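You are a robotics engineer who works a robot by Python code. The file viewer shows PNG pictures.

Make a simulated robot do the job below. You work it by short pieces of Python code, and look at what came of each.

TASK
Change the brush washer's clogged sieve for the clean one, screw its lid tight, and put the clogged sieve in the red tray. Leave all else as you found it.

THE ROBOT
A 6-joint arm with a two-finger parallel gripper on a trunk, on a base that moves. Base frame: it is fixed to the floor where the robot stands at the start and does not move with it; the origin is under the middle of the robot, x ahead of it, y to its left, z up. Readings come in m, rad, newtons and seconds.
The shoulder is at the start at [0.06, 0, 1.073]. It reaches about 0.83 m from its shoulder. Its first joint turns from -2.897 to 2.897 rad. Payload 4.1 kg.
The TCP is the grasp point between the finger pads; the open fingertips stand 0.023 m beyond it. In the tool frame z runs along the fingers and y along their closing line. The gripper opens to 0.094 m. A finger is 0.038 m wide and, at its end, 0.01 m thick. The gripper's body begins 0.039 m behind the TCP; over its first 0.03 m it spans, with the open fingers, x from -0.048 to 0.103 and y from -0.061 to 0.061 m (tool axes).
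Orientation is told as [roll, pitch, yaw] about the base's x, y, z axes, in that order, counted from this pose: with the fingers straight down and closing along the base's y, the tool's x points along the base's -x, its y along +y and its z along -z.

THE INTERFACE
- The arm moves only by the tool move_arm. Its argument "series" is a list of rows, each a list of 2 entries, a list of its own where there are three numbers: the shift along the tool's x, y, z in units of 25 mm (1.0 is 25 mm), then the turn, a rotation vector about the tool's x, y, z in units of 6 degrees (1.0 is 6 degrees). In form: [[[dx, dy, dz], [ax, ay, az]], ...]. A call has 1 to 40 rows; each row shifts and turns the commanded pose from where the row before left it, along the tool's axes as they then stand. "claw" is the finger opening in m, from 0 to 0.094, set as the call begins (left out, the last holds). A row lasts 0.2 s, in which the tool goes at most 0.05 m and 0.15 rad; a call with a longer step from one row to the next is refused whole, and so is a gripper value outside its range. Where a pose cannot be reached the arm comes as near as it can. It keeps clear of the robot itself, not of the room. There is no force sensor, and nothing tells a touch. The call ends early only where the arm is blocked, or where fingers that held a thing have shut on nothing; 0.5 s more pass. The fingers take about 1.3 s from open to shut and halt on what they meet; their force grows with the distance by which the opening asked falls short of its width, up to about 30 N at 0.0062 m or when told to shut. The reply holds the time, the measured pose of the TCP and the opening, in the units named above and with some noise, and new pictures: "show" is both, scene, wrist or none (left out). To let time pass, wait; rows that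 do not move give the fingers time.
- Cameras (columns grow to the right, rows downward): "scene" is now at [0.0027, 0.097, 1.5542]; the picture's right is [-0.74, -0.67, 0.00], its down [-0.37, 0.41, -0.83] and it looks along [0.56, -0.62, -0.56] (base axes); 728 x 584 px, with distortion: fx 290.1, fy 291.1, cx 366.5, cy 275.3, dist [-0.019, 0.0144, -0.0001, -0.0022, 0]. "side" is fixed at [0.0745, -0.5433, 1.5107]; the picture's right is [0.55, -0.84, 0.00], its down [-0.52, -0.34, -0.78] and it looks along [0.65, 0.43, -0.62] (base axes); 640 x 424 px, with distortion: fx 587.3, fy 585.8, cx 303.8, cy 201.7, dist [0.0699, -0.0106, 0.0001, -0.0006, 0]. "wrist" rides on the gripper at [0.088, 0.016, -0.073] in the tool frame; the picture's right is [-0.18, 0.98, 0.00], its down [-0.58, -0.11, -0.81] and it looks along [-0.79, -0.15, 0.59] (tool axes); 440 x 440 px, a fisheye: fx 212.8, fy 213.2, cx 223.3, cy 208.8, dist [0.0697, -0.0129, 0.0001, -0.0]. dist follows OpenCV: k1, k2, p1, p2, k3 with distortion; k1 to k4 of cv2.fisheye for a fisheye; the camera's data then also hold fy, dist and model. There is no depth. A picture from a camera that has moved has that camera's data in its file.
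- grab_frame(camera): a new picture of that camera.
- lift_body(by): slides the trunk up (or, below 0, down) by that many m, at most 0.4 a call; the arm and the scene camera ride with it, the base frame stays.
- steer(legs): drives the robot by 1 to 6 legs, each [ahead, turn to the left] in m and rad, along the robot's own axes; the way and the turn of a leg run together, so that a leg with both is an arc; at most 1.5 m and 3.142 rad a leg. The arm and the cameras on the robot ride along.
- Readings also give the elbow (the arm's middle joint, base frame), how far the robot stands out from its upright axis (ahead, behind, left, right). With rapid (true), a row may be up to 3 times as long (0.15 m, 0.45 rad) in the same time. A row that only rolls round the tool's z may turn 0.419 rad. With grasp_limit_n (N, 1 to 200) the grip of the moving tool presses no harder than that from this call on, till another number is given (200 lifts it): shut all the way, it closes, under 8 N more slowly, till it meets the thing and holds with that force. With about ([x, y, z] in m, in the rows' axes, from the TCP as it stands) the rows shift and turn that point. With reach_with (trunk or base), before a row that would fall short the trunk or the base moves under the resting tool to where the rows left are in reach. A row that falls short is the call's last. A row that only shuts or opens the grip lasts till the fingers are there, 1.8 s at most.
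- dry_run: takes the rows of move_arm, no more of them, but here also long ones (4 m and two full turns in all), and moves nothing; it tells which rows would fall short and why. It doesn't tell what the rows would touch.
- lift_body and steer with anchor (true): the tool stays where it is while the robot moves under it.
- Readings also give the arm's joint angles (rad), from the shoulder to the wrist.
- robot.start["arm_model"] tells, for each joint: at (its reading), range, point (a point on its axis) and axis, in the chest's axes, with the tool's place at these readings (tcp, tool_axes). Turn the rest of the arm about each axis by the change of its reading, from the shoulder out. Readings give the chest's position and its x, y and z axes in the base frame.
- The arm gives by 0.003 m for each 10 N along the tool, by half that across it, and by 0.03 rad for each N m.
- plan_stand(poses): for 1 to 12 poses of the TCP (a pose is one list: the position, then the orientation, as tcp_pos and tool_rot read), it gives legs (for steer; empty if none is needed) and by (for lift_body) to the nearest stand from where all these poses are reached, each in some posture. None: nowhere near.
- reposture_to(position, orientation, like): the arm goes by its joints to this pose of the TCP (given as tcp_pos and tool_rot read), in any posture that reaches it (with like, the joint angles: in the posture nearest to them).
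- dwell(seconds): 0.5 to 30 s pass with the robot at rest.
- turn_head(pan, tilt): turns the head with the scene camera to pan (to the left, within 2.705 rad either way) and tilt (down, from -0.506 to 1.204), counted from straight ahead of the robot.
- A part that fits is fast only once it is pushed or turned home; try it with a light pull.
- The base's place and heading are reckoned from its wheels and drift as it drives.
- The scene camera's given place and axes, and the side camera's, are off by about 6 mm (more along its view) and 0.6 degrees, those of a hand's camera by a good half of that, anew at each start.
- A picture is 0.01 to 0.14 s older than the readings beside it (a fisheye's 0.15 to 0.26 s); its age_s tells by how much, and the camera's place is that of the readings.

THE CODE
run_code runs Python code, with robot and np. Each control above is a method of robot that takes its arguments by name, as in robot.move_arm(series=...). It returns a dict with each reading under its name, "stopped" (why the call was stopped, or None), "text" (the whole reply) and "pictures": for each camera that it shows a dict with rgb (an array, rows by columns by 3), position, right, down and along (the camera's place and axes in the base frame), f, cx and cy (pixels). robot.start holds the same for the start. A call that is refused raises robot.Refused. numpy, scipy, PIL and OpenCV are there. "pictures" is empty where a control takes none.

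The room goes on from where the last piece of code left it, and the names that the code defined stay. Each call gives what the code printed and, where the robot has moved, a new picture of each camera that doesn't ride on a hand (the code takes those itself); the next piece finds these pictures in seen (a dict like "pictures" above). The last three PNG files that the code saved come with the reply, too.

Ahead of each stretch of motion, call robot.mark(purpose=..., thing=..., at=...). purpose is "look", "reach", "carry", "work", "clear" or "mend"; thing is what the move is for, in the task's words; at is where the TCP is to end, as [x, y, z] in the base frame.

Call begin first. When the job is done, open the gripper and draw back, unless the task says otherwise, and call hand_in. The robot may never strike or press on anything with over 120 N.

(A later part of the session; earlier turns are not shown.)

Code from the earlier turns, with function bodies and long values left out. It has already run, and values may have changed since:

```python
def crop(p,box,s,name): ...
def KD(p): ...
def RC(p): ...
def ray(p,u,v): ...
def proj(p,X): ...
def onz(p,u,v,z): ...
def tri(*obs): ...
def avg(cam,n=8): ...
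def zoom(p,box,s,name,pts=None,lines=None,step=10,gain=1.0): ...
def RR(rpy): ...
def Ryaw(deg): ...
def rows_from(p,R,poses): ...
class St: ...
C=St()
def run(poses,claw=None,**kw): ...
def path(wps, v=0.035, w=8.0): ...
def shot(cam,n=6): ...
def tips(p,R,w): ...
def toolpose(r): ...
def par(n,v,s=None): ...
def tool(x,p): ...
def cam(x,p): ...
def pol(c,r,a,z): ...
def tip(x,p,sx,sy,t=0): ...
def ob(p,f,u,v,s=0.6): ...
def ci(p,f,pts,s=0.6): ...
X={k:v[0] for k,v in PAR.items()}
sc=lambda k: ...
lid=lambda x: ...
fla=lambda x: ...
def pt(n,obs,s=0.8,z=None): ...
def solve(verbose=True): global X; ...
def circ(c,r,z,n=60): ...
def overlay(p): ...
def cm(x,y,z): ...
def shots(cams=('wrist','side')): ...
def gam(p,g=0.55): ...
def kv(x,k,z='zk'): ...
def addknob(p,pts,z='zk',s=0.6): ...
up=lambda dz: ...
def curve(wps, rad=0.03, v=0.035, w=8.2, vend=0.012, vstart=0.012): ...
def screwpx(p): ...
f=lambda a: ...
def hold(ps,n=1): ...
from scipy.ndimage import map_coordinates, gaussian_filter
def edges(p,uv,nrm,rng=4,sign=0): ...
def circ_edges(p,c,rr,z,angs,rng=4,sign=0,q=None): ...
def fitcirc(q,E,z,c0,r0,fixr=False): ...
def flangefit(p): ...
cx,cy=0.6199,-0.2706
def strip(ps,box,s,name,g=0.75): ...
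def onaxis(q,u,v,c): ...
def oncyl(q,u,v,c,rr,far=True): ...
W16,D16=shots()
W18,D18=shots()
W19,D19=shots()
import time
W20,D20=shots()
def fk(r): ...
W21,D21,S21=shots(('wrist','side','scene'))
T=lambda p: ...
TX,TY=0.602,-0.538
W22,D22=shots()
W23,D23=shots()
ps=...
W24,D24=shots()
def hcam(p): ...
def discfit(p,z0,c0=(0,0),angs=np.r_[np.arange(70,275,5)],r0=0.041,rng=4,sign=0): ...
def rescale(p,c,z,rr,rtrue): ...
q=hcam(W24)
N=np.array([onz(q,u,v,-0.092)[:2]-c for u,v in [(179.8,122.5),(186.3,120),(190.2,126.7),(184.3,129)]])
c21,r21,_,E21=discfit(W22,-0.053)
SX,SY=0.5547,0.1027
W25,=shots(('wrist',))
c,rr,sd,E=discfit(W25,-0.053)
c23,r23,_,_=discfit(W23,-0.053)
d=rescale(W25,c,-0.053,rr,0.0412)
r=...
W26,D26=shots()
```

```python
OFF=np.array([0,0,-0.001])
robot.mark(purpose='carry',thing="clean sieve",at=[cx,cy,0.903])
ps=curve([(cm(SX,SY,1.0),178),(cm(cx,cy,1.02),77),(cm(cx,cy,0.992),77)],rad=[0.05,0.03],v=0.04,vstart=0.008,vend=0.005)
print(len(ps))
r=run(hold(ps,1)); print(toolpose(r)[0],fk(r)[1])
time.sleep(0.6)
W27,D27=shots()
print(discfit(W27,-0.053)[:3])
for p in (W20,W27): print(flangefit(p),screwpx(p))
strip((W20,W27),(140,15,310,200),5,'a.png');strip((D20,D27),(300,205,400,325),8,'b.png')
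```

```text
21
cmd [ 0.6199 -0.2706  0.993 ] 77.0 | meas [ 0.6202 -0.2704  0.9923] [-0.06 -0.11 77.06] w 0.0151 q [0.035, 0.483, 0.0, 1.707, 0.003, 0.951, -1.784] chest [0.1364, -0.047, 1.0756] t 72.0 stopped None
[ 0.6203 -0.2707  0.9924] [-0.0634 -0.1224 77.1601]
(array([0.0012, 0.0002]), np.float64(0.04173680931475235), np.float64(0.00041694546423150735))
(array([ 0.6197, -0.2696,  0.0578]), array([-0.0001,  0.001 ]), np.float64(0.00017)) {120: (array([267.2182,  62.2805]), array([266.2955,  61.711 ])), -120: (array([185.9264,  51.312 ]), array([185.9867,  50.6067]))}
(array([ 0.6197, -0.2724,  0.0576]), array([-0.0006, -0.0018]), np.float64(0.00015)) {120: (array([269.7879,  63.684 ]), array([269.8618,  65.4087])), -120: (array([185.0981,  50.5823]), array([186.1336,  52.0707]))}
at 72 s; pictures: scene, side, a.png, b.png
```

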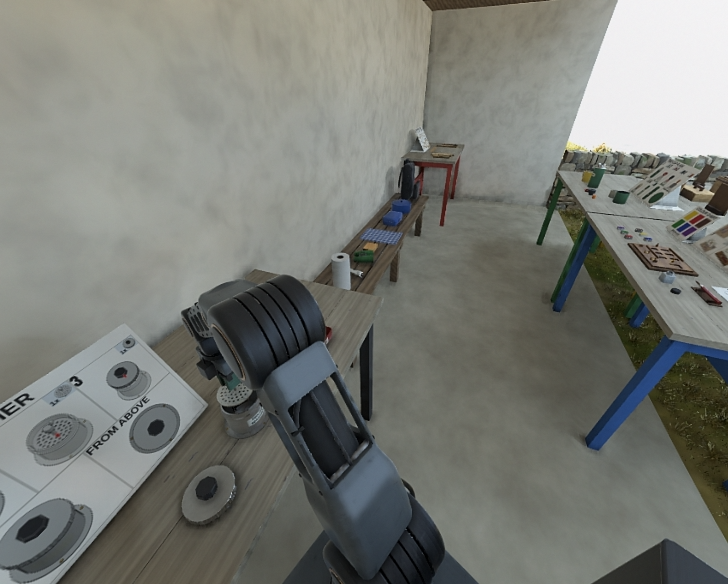

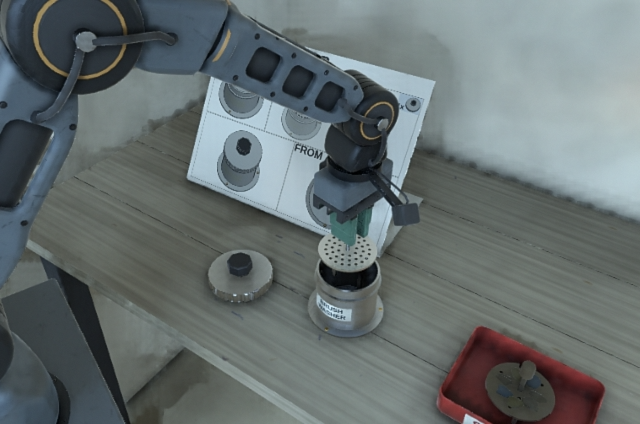

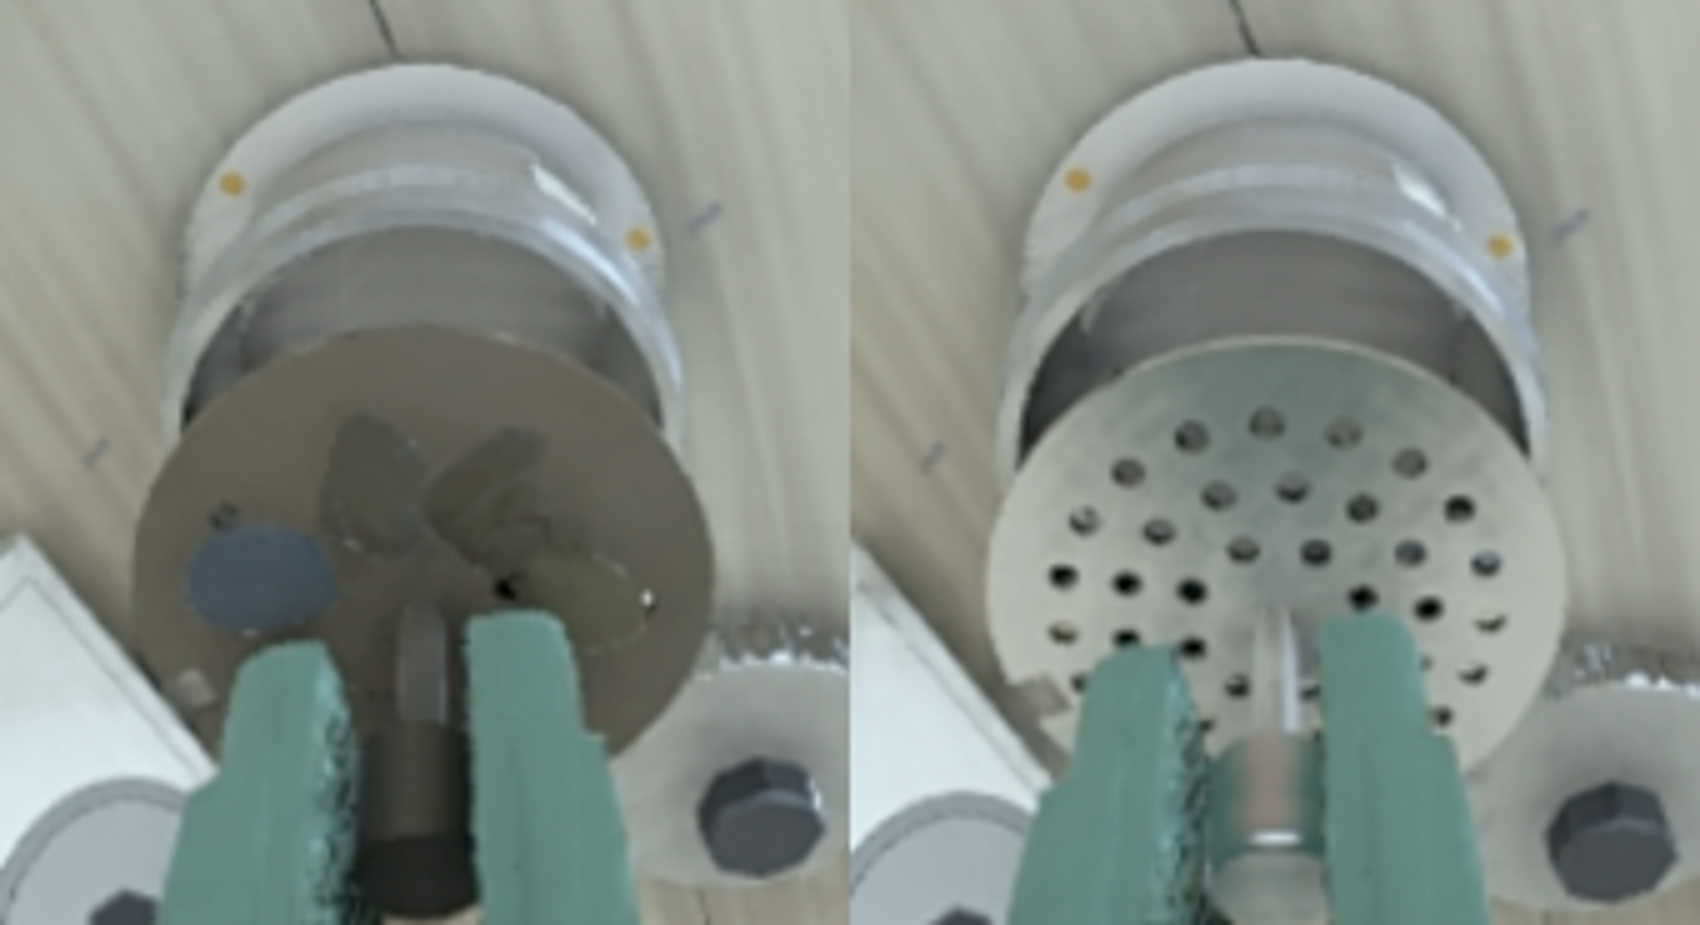

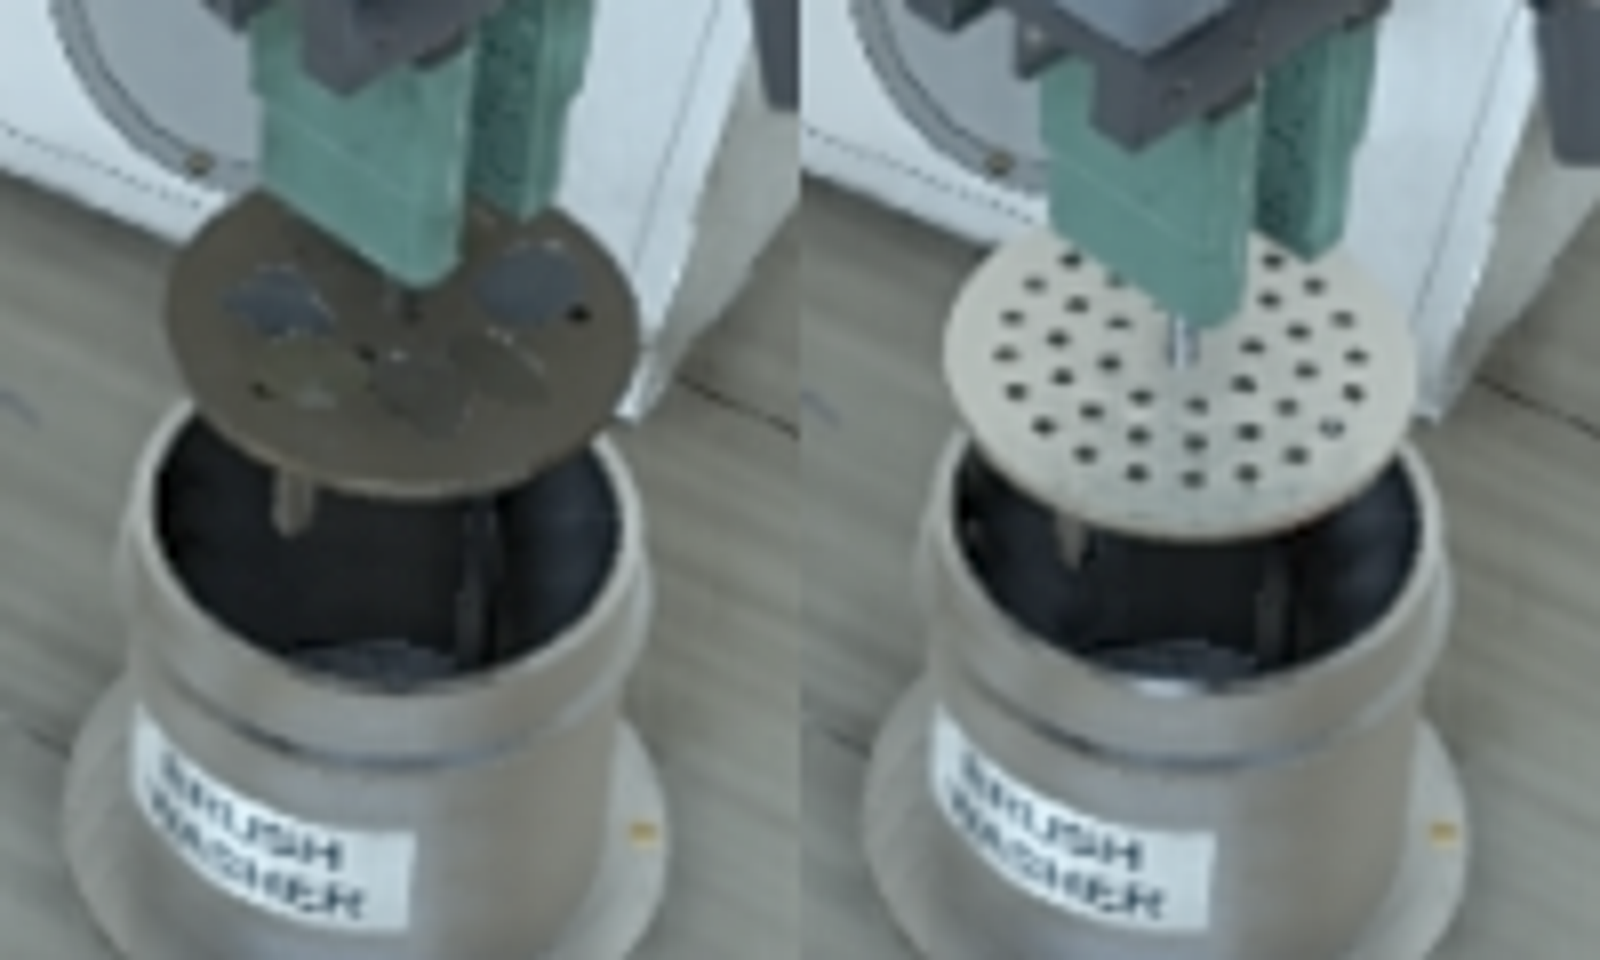

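```python
def washer_in_hand(p,near=75,zt=None):
    q=hcam(p); z=zt or p['tool'][0][2]; zf=fla(X)[2]-z
    E=circ_edges(p,[0,0],0.0576,zf,np.radians(np.linspace(110,250,29)),4,-1,q); f,_=fitcirc(q,E,zf,[0,0],0.0576)
    F=rescale(p,f[:2],zf,f[2],0.0577)
    zr=0.9045-z
    E2=circ_edges(p,f[:2],0.0422,zr,np.radians(np.linspace(180-near,180+near,29)),3,1,q); g,sd=fitcirc(q,E2,zr,f[:2],0.0422); g2,_=fitcirc(q,E2,zr,f[:2],0.0420,True)
    S=screwpx(p); ang=None
    if len(S)>=2:
        ks=list(S); a,b=[onz(q,*S[k][0],zf+0.001)[:2] for k in ks]; A,B=[sc(k)(X)[:2] for k in ks]
        ang=np.degrees(np.arctan2(*(B-A)[::-1])-np.arctan2(*(b-a)[::-1]))%360
    print('z',round(z,4),'flange',f,F,'rim',g,g2[:2],round(sd,5),'hand yaw',ang)
    return E2
for p in (W16,W18,W19,W20,W27): E2=washer_in_hand(p,55)
def holes(p):
    g=gaussian_filter(p['rgb'].astype(float).mean(2),1.0)-gaussian_filter(p['rgb'].astype(float).mean(2),3); return g
q=hcam(W26)
for p,c,pts in ((W22,(0.0001,-0.0001),[(171,151.5),(178.7,148.4),(183.8,156.2),(177.2,158.6)]),):
    N=np.array([onz(q,u,v,-0.053)[:2]-c for u,v in pts]); a=np.degrees(np.arctan2(N[:,1],N[:,0])); print(a,a.mean(),np.linalg.norm(N,axis=1))
zoom(gam(W26,.7),(160,130,200,170),22,'a.png',step=2)
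zoom(gam(W18,.55),(150,140,200,210),14,'b.png',step=5)
zoom(gam(W27,.7),(155,15,295,155),7,'c.png',pts=E2[:,:2])
```

```text
z 0.9413 flange [-0.0015 -0.0002  0.0571] [-0.0007 -0.0004 -0.1206] rim [-0.0022  0.0001  0.0419] [-0.002   0.0001] 5e-05 hand yaw 75.89055563670304
z 0.9036 flange [ 0.0009 -0.0013  0.0583] [ 0.     -0.0011 -0.0796] rim [ 0.0008 -0.001   0.043 ] [-0.0003 -0.001 ] 5e-05 hand yaw 75.8722527146328
z 0.9125 flange [ 0.0017 -0.0009  0.0586] [ 0.0003 -0.0006 -0.0873] rim [ 0.0024 -0.0009  0.0437] [ 0.0005 -0.0009] 5e-05 hand yaw 75.85048539095813
z 1.0055 flange [ 0.0005 -0.0005  0.0575] [ 0.0008 -0.0006 -0.1836] rim [ 0.001  -0.0006  0.0428] [ 0.0001 -0.0006] 0.00011 hand yaw 75.86026038703113
z 0.9924 flange [-0.0025  0.0004  0.0573] [-0.0018  0.0003 -0.1718] rim [-0.0021  0.0002  0.0425] [-0.0027  0.0002] 0.0001 hand yaw 76.94029678946957
[-83.2138 -84.3834 -71.0994 -72.1166] -77.70329294527198 [0.0426 0.0356 0.0359 0.0419]
at 72 s; pictures: a.png, b.png, c.png
```

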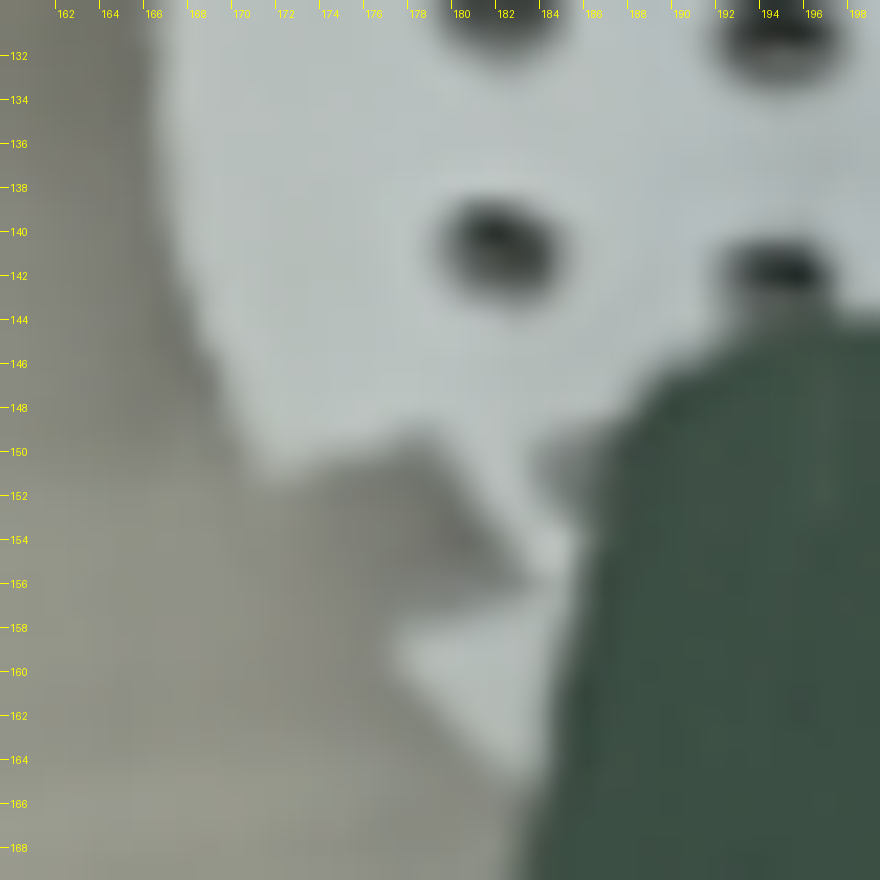

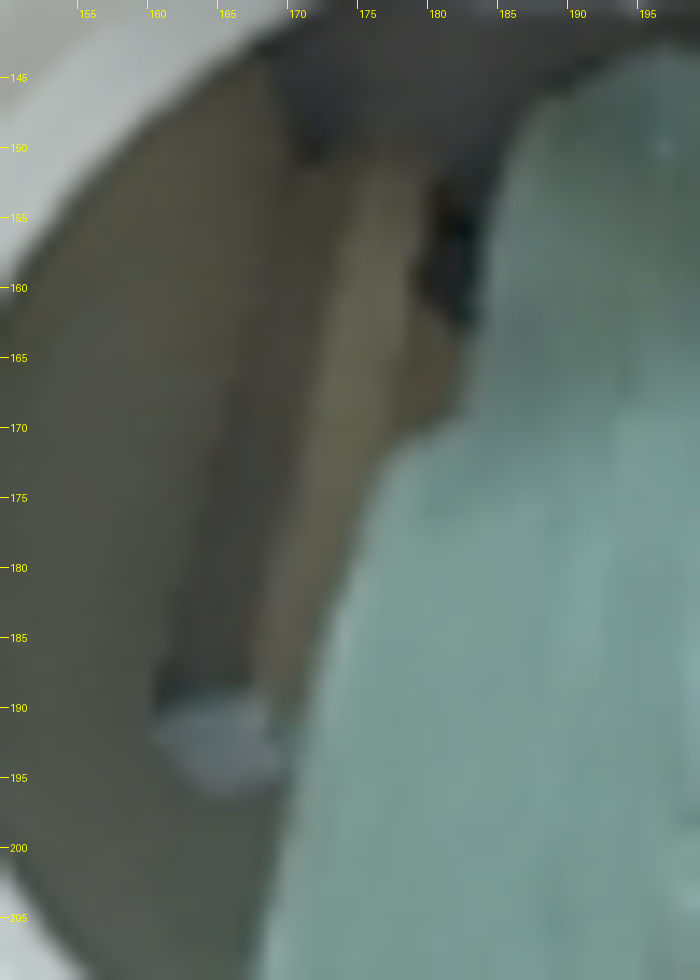

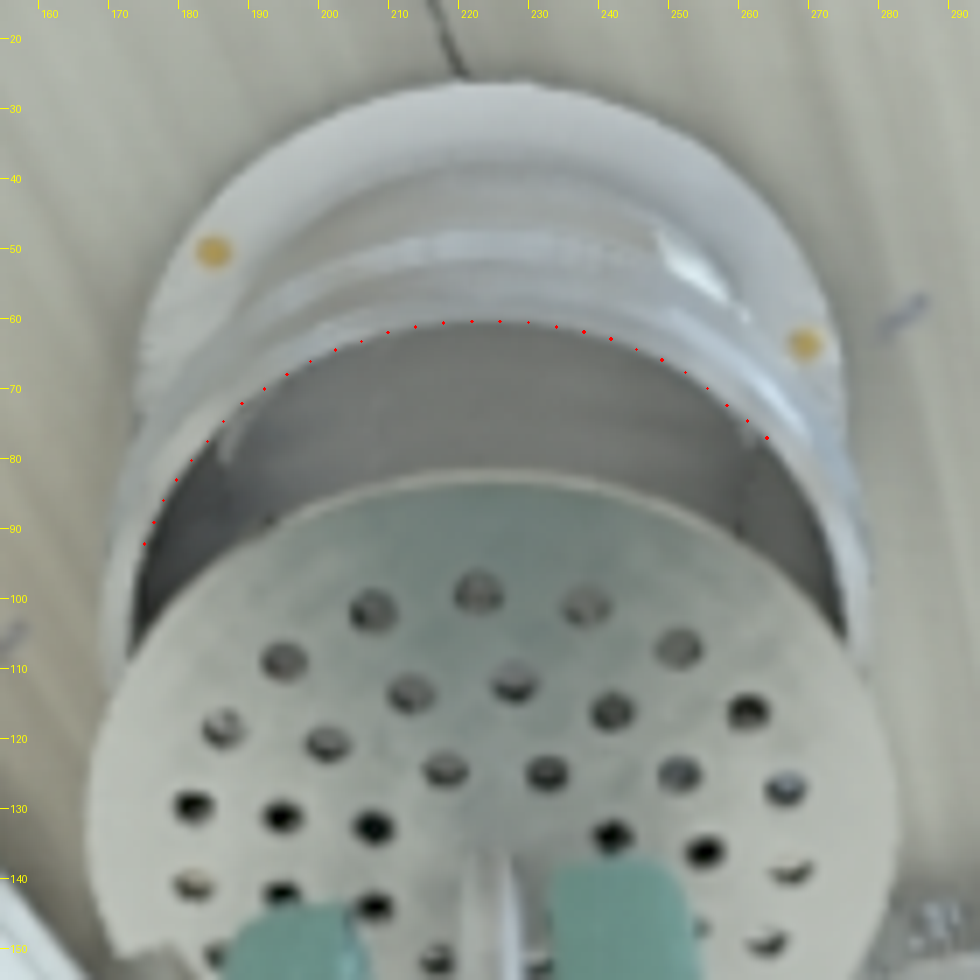

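```python
IX,IY=0.6188,-0.2738
r=run(hold([(cm(IX,IY,z),77) for z in (0.987,0.979,0.970,0.964)])); print(toolpose(r)[0],fk(r)[1])
time.sleep(0.6)
W28,D28,S28=shots(('wrist','side','scene'))
E2=washer_in_hand(W28,55); print(discfit(W28,-0.053,c0=(0.001,0),rng=2)[:3])
zoom(gam(W28,.8),(150,20,300,180),6.5,'a.png',pts=E2[:,:2]);zoom(gam(D28,.7),(308,228,388,308),12,'b.png')
```

```text
cmd [ 0.6188 -0.2738  0.965 ] 77 | meas [ 0.6179 -0.2747  0.9629] [ 0.11 -0.23 77.18] w 0.0151 q [0.044, 0.531, 0.0, 1.728, 0.003, 0.885, -1.792] chest [0.1365, -0.047, 1.0756] t 73.1 stopped None
[ 0.6181 -0.2744  0.9636] [ 0.1166 -0.1499 77.0936]
z 0.9636 flange [-0.0002 -0.0002  0.0565] [ 0.0016 -0.0006 -0.1457] rim [-0.0017 -0.0002  0.0409] [-0.0005 -0.0001] 6e-05 hand yaw 77.00732051728303
(array([0.0009, 0.0002]), np.float64(0.041613859114362446), np.float64(0.0002765944768626504))
at 73 s; pictures: scene, side, a.png, b.png
```

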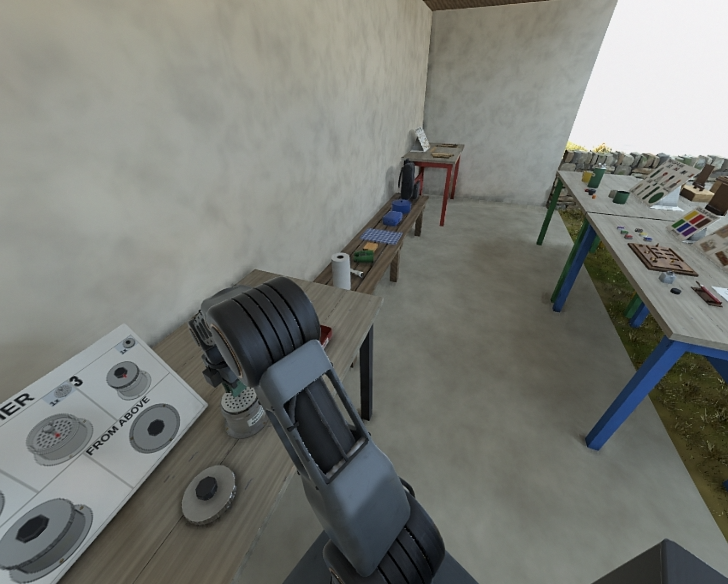

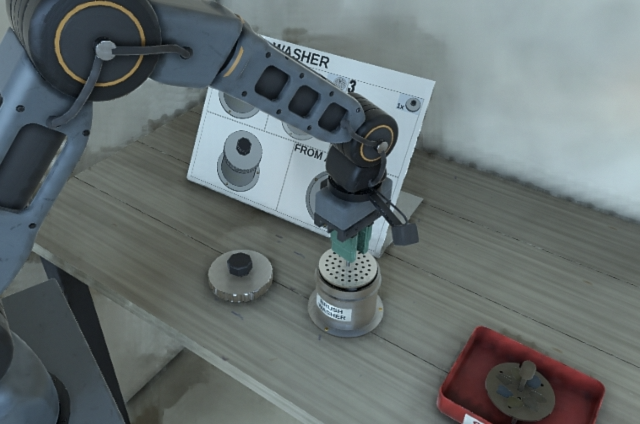

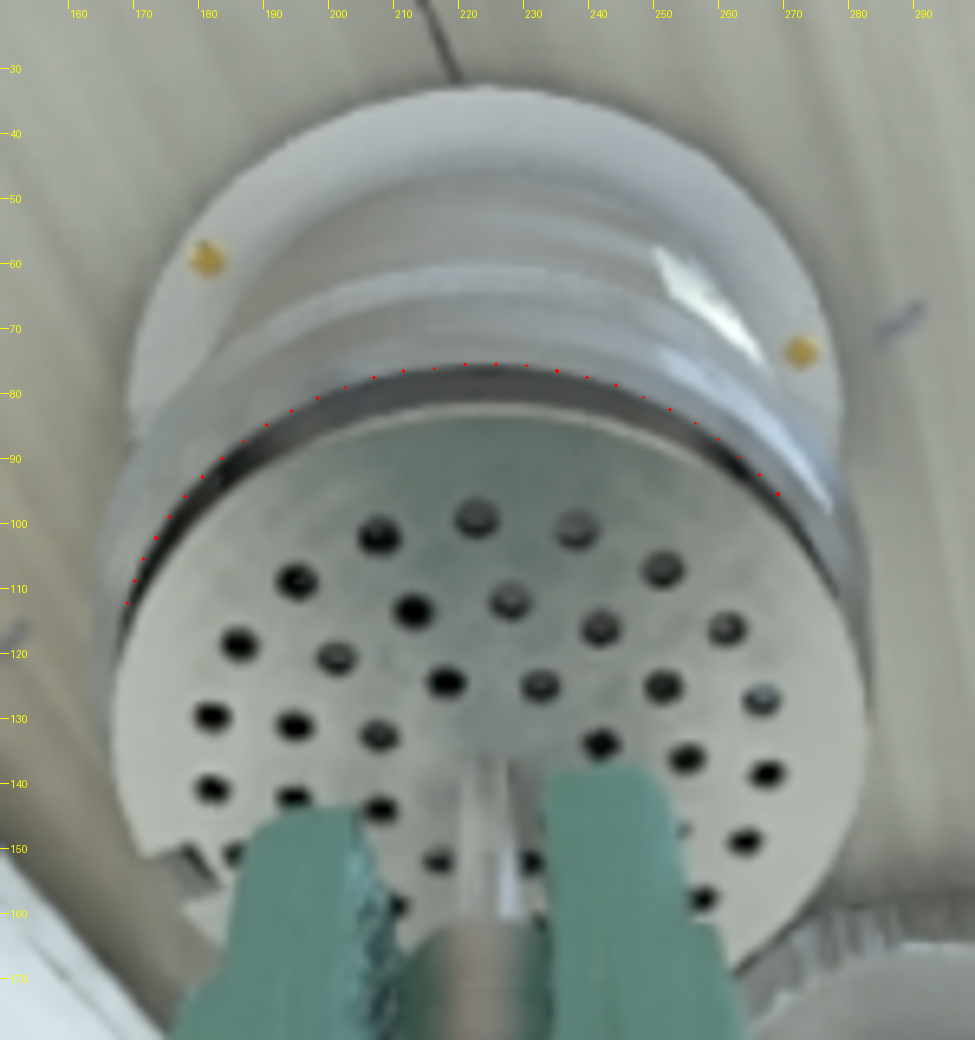

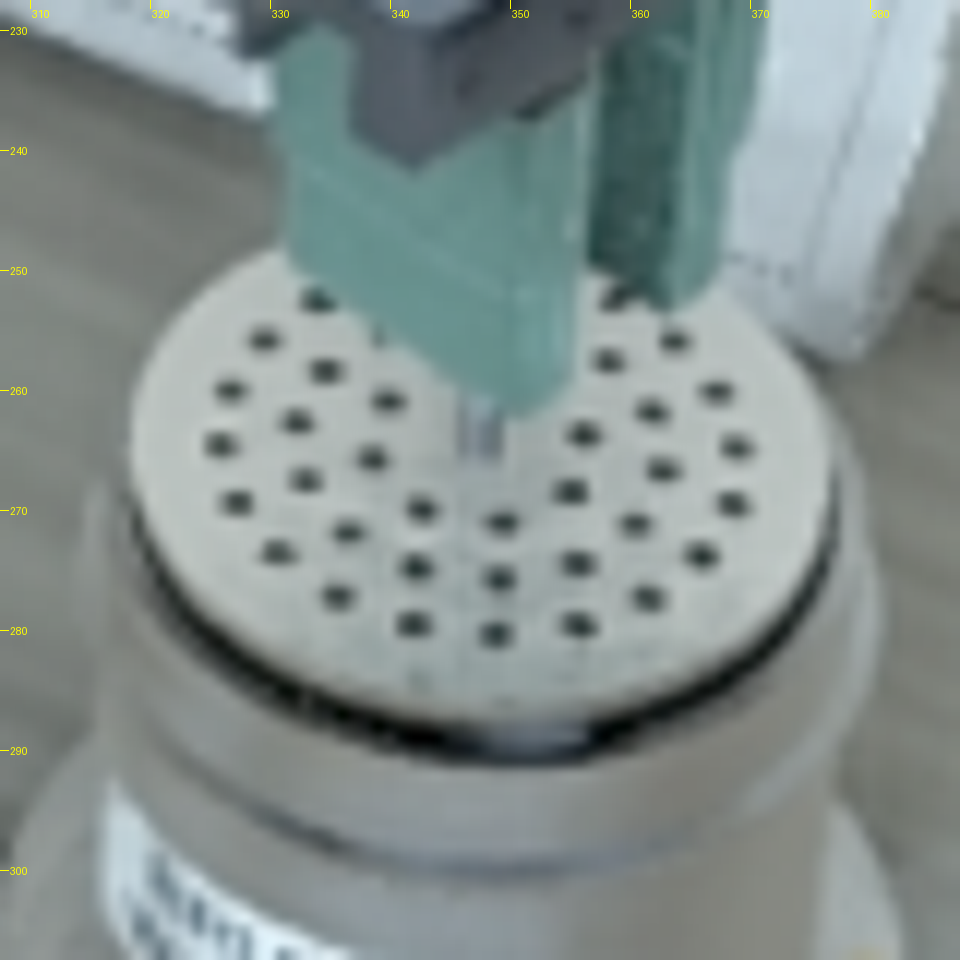

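```python
W28,D28=shots()
E2=washer_in_hand(W28,55); print(discfit(W28,-0.053,c0=(0.001,0),rng=2)[:3])
qd=cam(X,D28)
E=circ_edges(D28,X['c'],0.041,0.911,np.radians(np.r_[np.arange(70,160,6),np.arange(260,300,6)]),2,-1,qd)
for z in (0.909,0.911,0.913): print(z,fitcirc(qd,E,z,X['c'],0.041))
E=circ_edges(D24,X['c'],0.043,0.9045,np.radians(np.arange(0,360,10)),rng=2,sign=1); print(fitcirc(qd,E,0.9045,X['c'],0.043))
zoom(gam(W28,.8),(150,20,300,180),6.5,'a.png',pts=E2[:,:2])
```

```text
z 0.9636 flange [-0.0002 -0.0003  0.0565] [ 0.0016 -0.0006 -0.1458] rim [-0.0017 -0.0001  0.0409] [-0.0005 -0.0001] 6e-05 hand yaw 77.01603047862548
(array([0.0009, 0.0002]), np.float64(0.041629875130517045), np.float64(0.0002796499789103152))
0.909 (array([ 0.6212, -0.2691,  0.042 ]), np.float64(0.00035534810734139474))
0.911 (array([ 0.6194, -0.27  ,  0.0418]), np.float64(0.0003541458427831148))
0.913 (array([ 0.6175, -0.2709,  0.0417]), np.float64(0.00035294370011567213))
(array([ 0.6197, -0.2708,  0.0422]), np.float64(0.00023597246066831977))
at 73 s; pictures: a.png
```

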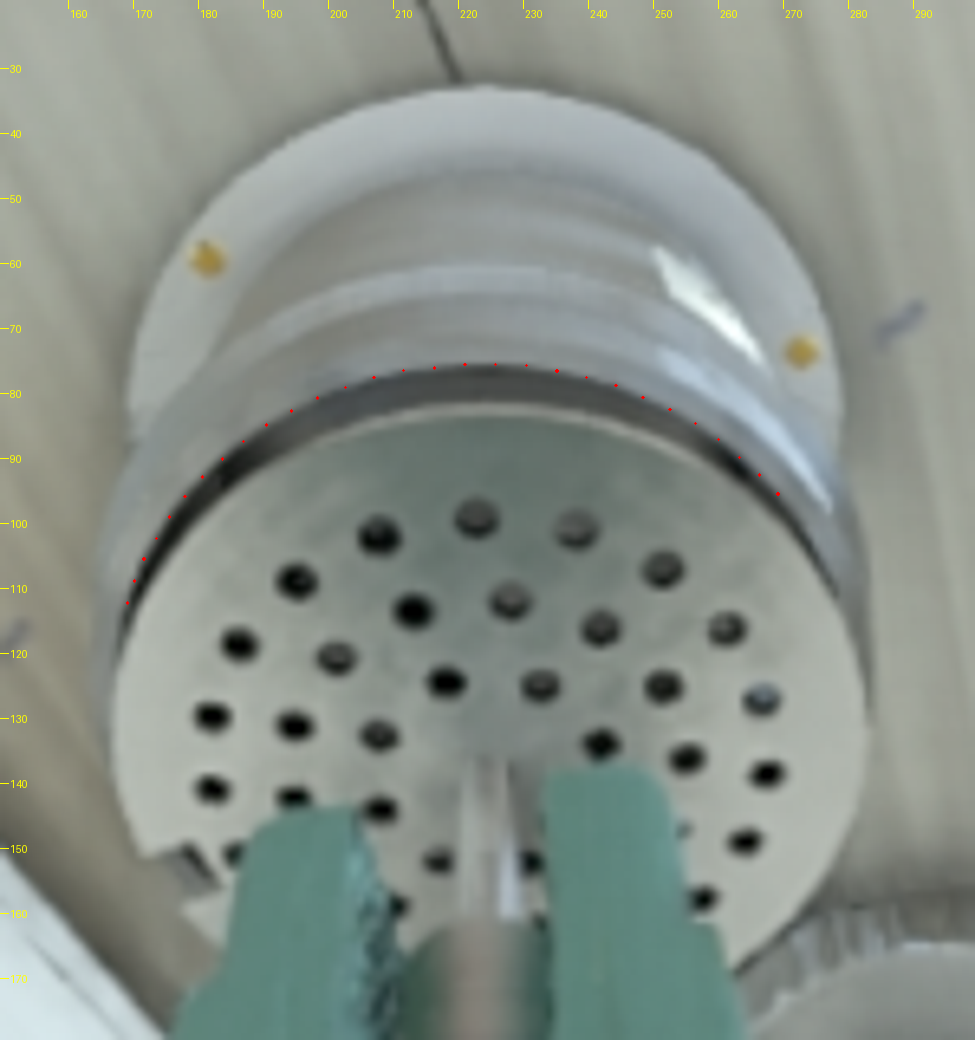

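```python
IX,IY=0.6195,-0.2739
def lagz(r): return (toolpose(r)[0][2]+r['tcp_pos'][2]+0.0007)/2-(C.p[2]+OFF[2])
r=run([(cm(IX,IY,z),76.8) for z in (0.962,0.959,0.956,0.953,0.951)]); print(toolpose(r)[0],fk(r)[1],lagz(r))
if lagz(r)<0.002:
    r=run(hold([(cm(IX,IY,z),76.8) for z in (0.947,0.944,0.941,0.938,0.936)])); print(toolpose(r)[0],fk(r)[1],lagz(r))
W29,D29=shots()
E2=washer_in_hand(W29,55)
strip((W28,W29),(140,20,310,220),5,'a.png');zoom(gam(D29,.7),(308,228,388,308),12,'b.png')
```

```text
cmd [ 0.6195 -0.2739  0.952 ] 76.8 | meas [ 0.6182 -0.2736  0.9509] [-0.06 -0.11 76.78] w 0.0151 q [0.042, 0.555, 0.0, 1.731, 0.003, 0.855, -1.782] chest [0.1364, -0.047, 1.0756] t 74.4 stopped None
[ 0.6197 -0.2742  0.9515] [-0.0611 -0.1132 76.6319] 0.0005417575727040269
cmd [ 0.6195 -0.2739  0.937 ] 76.8 | meas [ 0.6201 -0.2716  0.9362] [-0.11 -0.11 76.78] w 0.0151 q [0.04, 0.581, 0.0, 1.74, 0.003, 0.82, -1.78] chest [0.1364, -0.047, 1.0756] t 75.7 stopped None
[ 0.6195 -0.2731  0.9367] [-0.054  -0.1065 76.6276] 0.0007796126371882872
z 0.9367 flange [-0.0002  0.0002  0.0574] [ 0.0002  0.0001 -0.1151] rim [-0.0012  0.0002  0.0419] [-0.0011  0.0002] 6e-05 hand yaw 76.43897505598605
at 76 s; pictures: scene, side, a.png, b.png
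```

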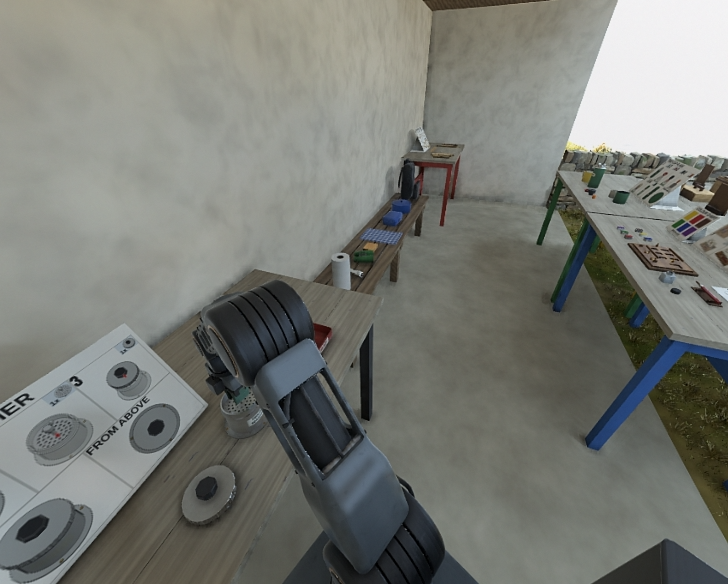

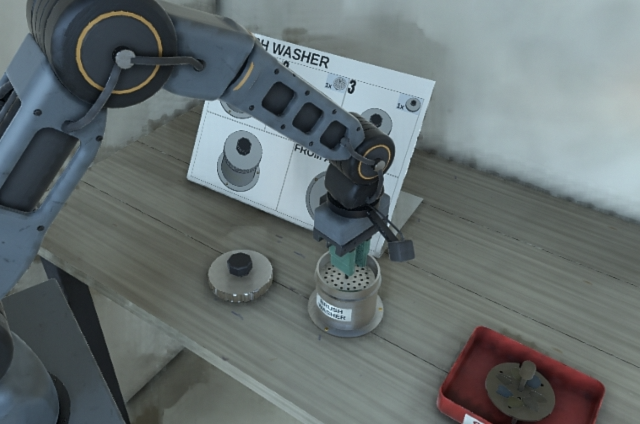

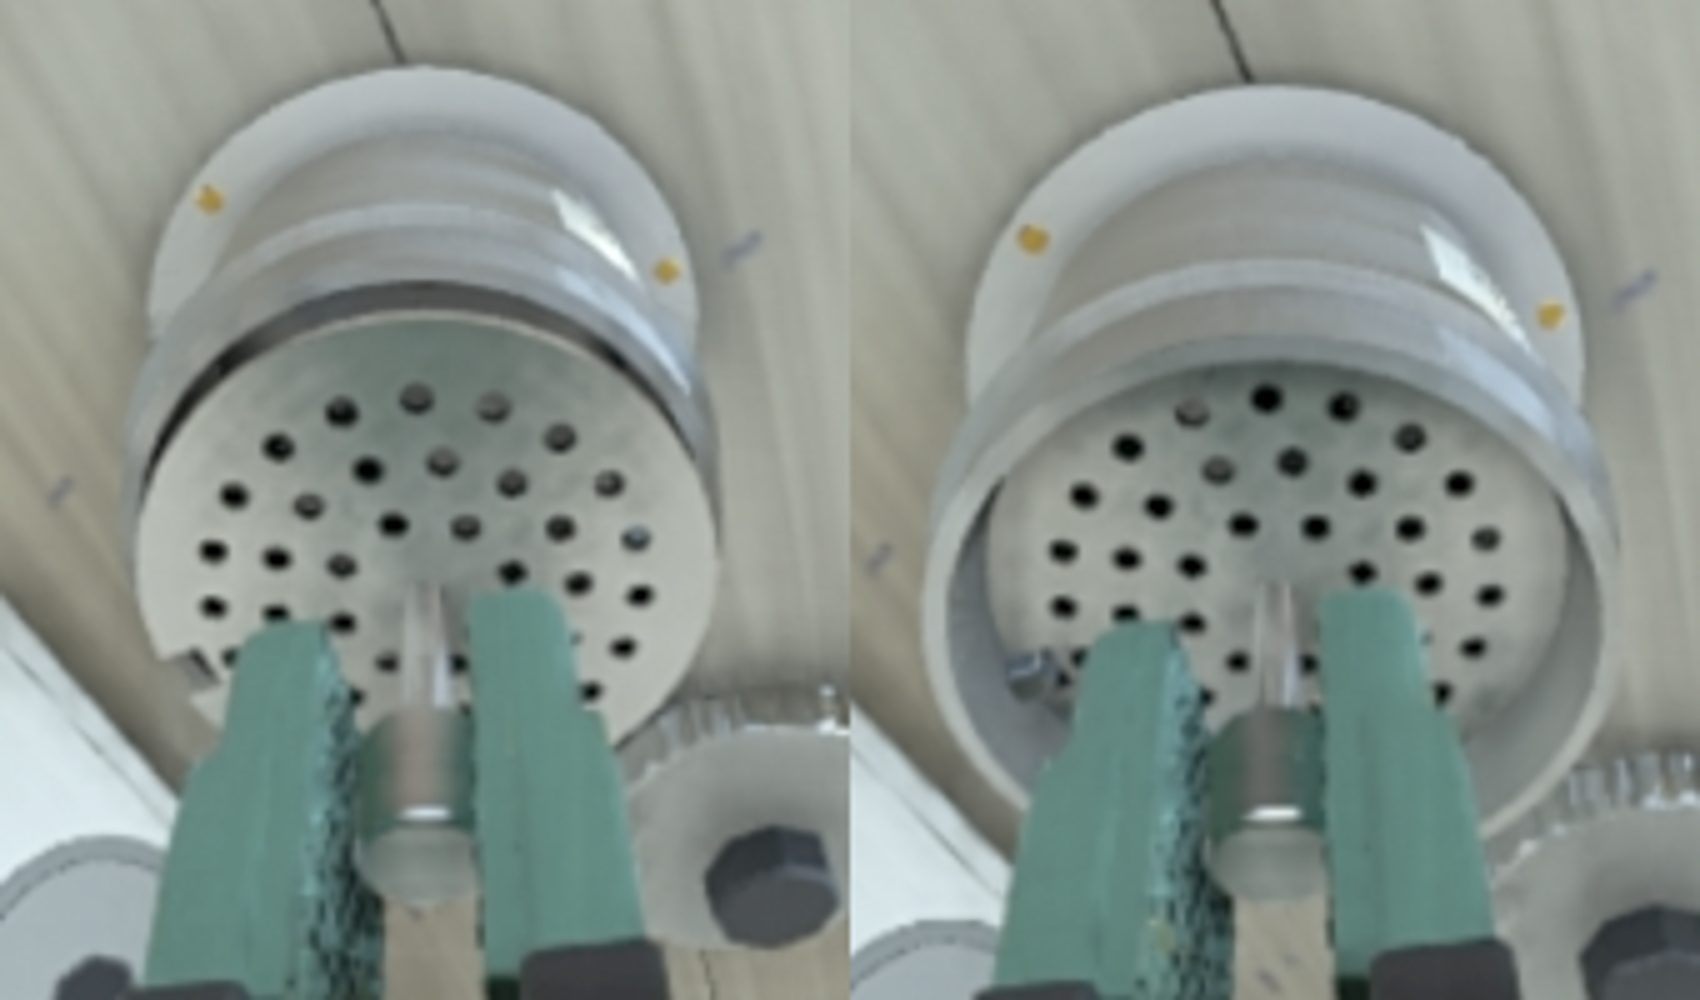

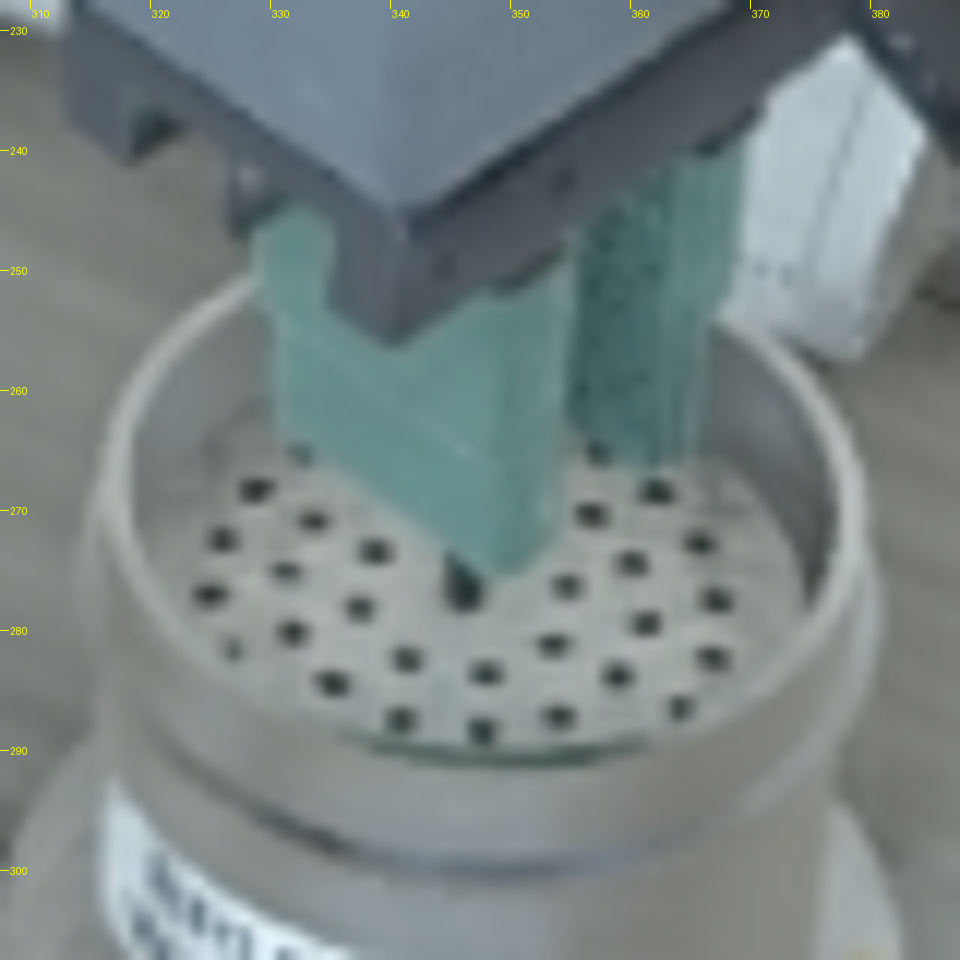

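```python
IX,IY=0.6193,-0.2741
r=run(hold([(cm(IX,IY,z),77) for z in (0.930,0.922,0.914,0.908,0.904,0.9015,0.900)],2)); print(toolpose(r)[0],fk(r)[1],lagz(r))
W30,D30=shots()
E2=washer_in_hand(W30,55)
strip((W18,W30),(130,30,320,240),4.5,'a.png');strip((D18,D30),(300,215,400,325),8,'c.png')
```

```text
cmd [ 0.6193 -0.2741  0.901 ] 77 | meas [ 0.6197 -0.2742  0.9034] [-0.06  0.11 77.23] w 0.0151 q [0.04, 0.649, 0.0, 1.744, -0.002, 0.745, -1.787] chest [0.1362, -0.047, 1.0756] t 77.6 stopped None
[ 0.6201 -0.2742  0.9036] [-0.1971  0.1288 77.2224] 0.003841380046194054
z 0.9036 flange [0.0019 0.0003 0.0579] [ 0.0017  0.0004 -0.0806] rim [ 0.0019 -0.      0.0429] [ 0.0009 -0.    ] 0.00028 hand yaw 77.15719915529608
at 78 s; pictures: scene, side, a.png, c.png
```

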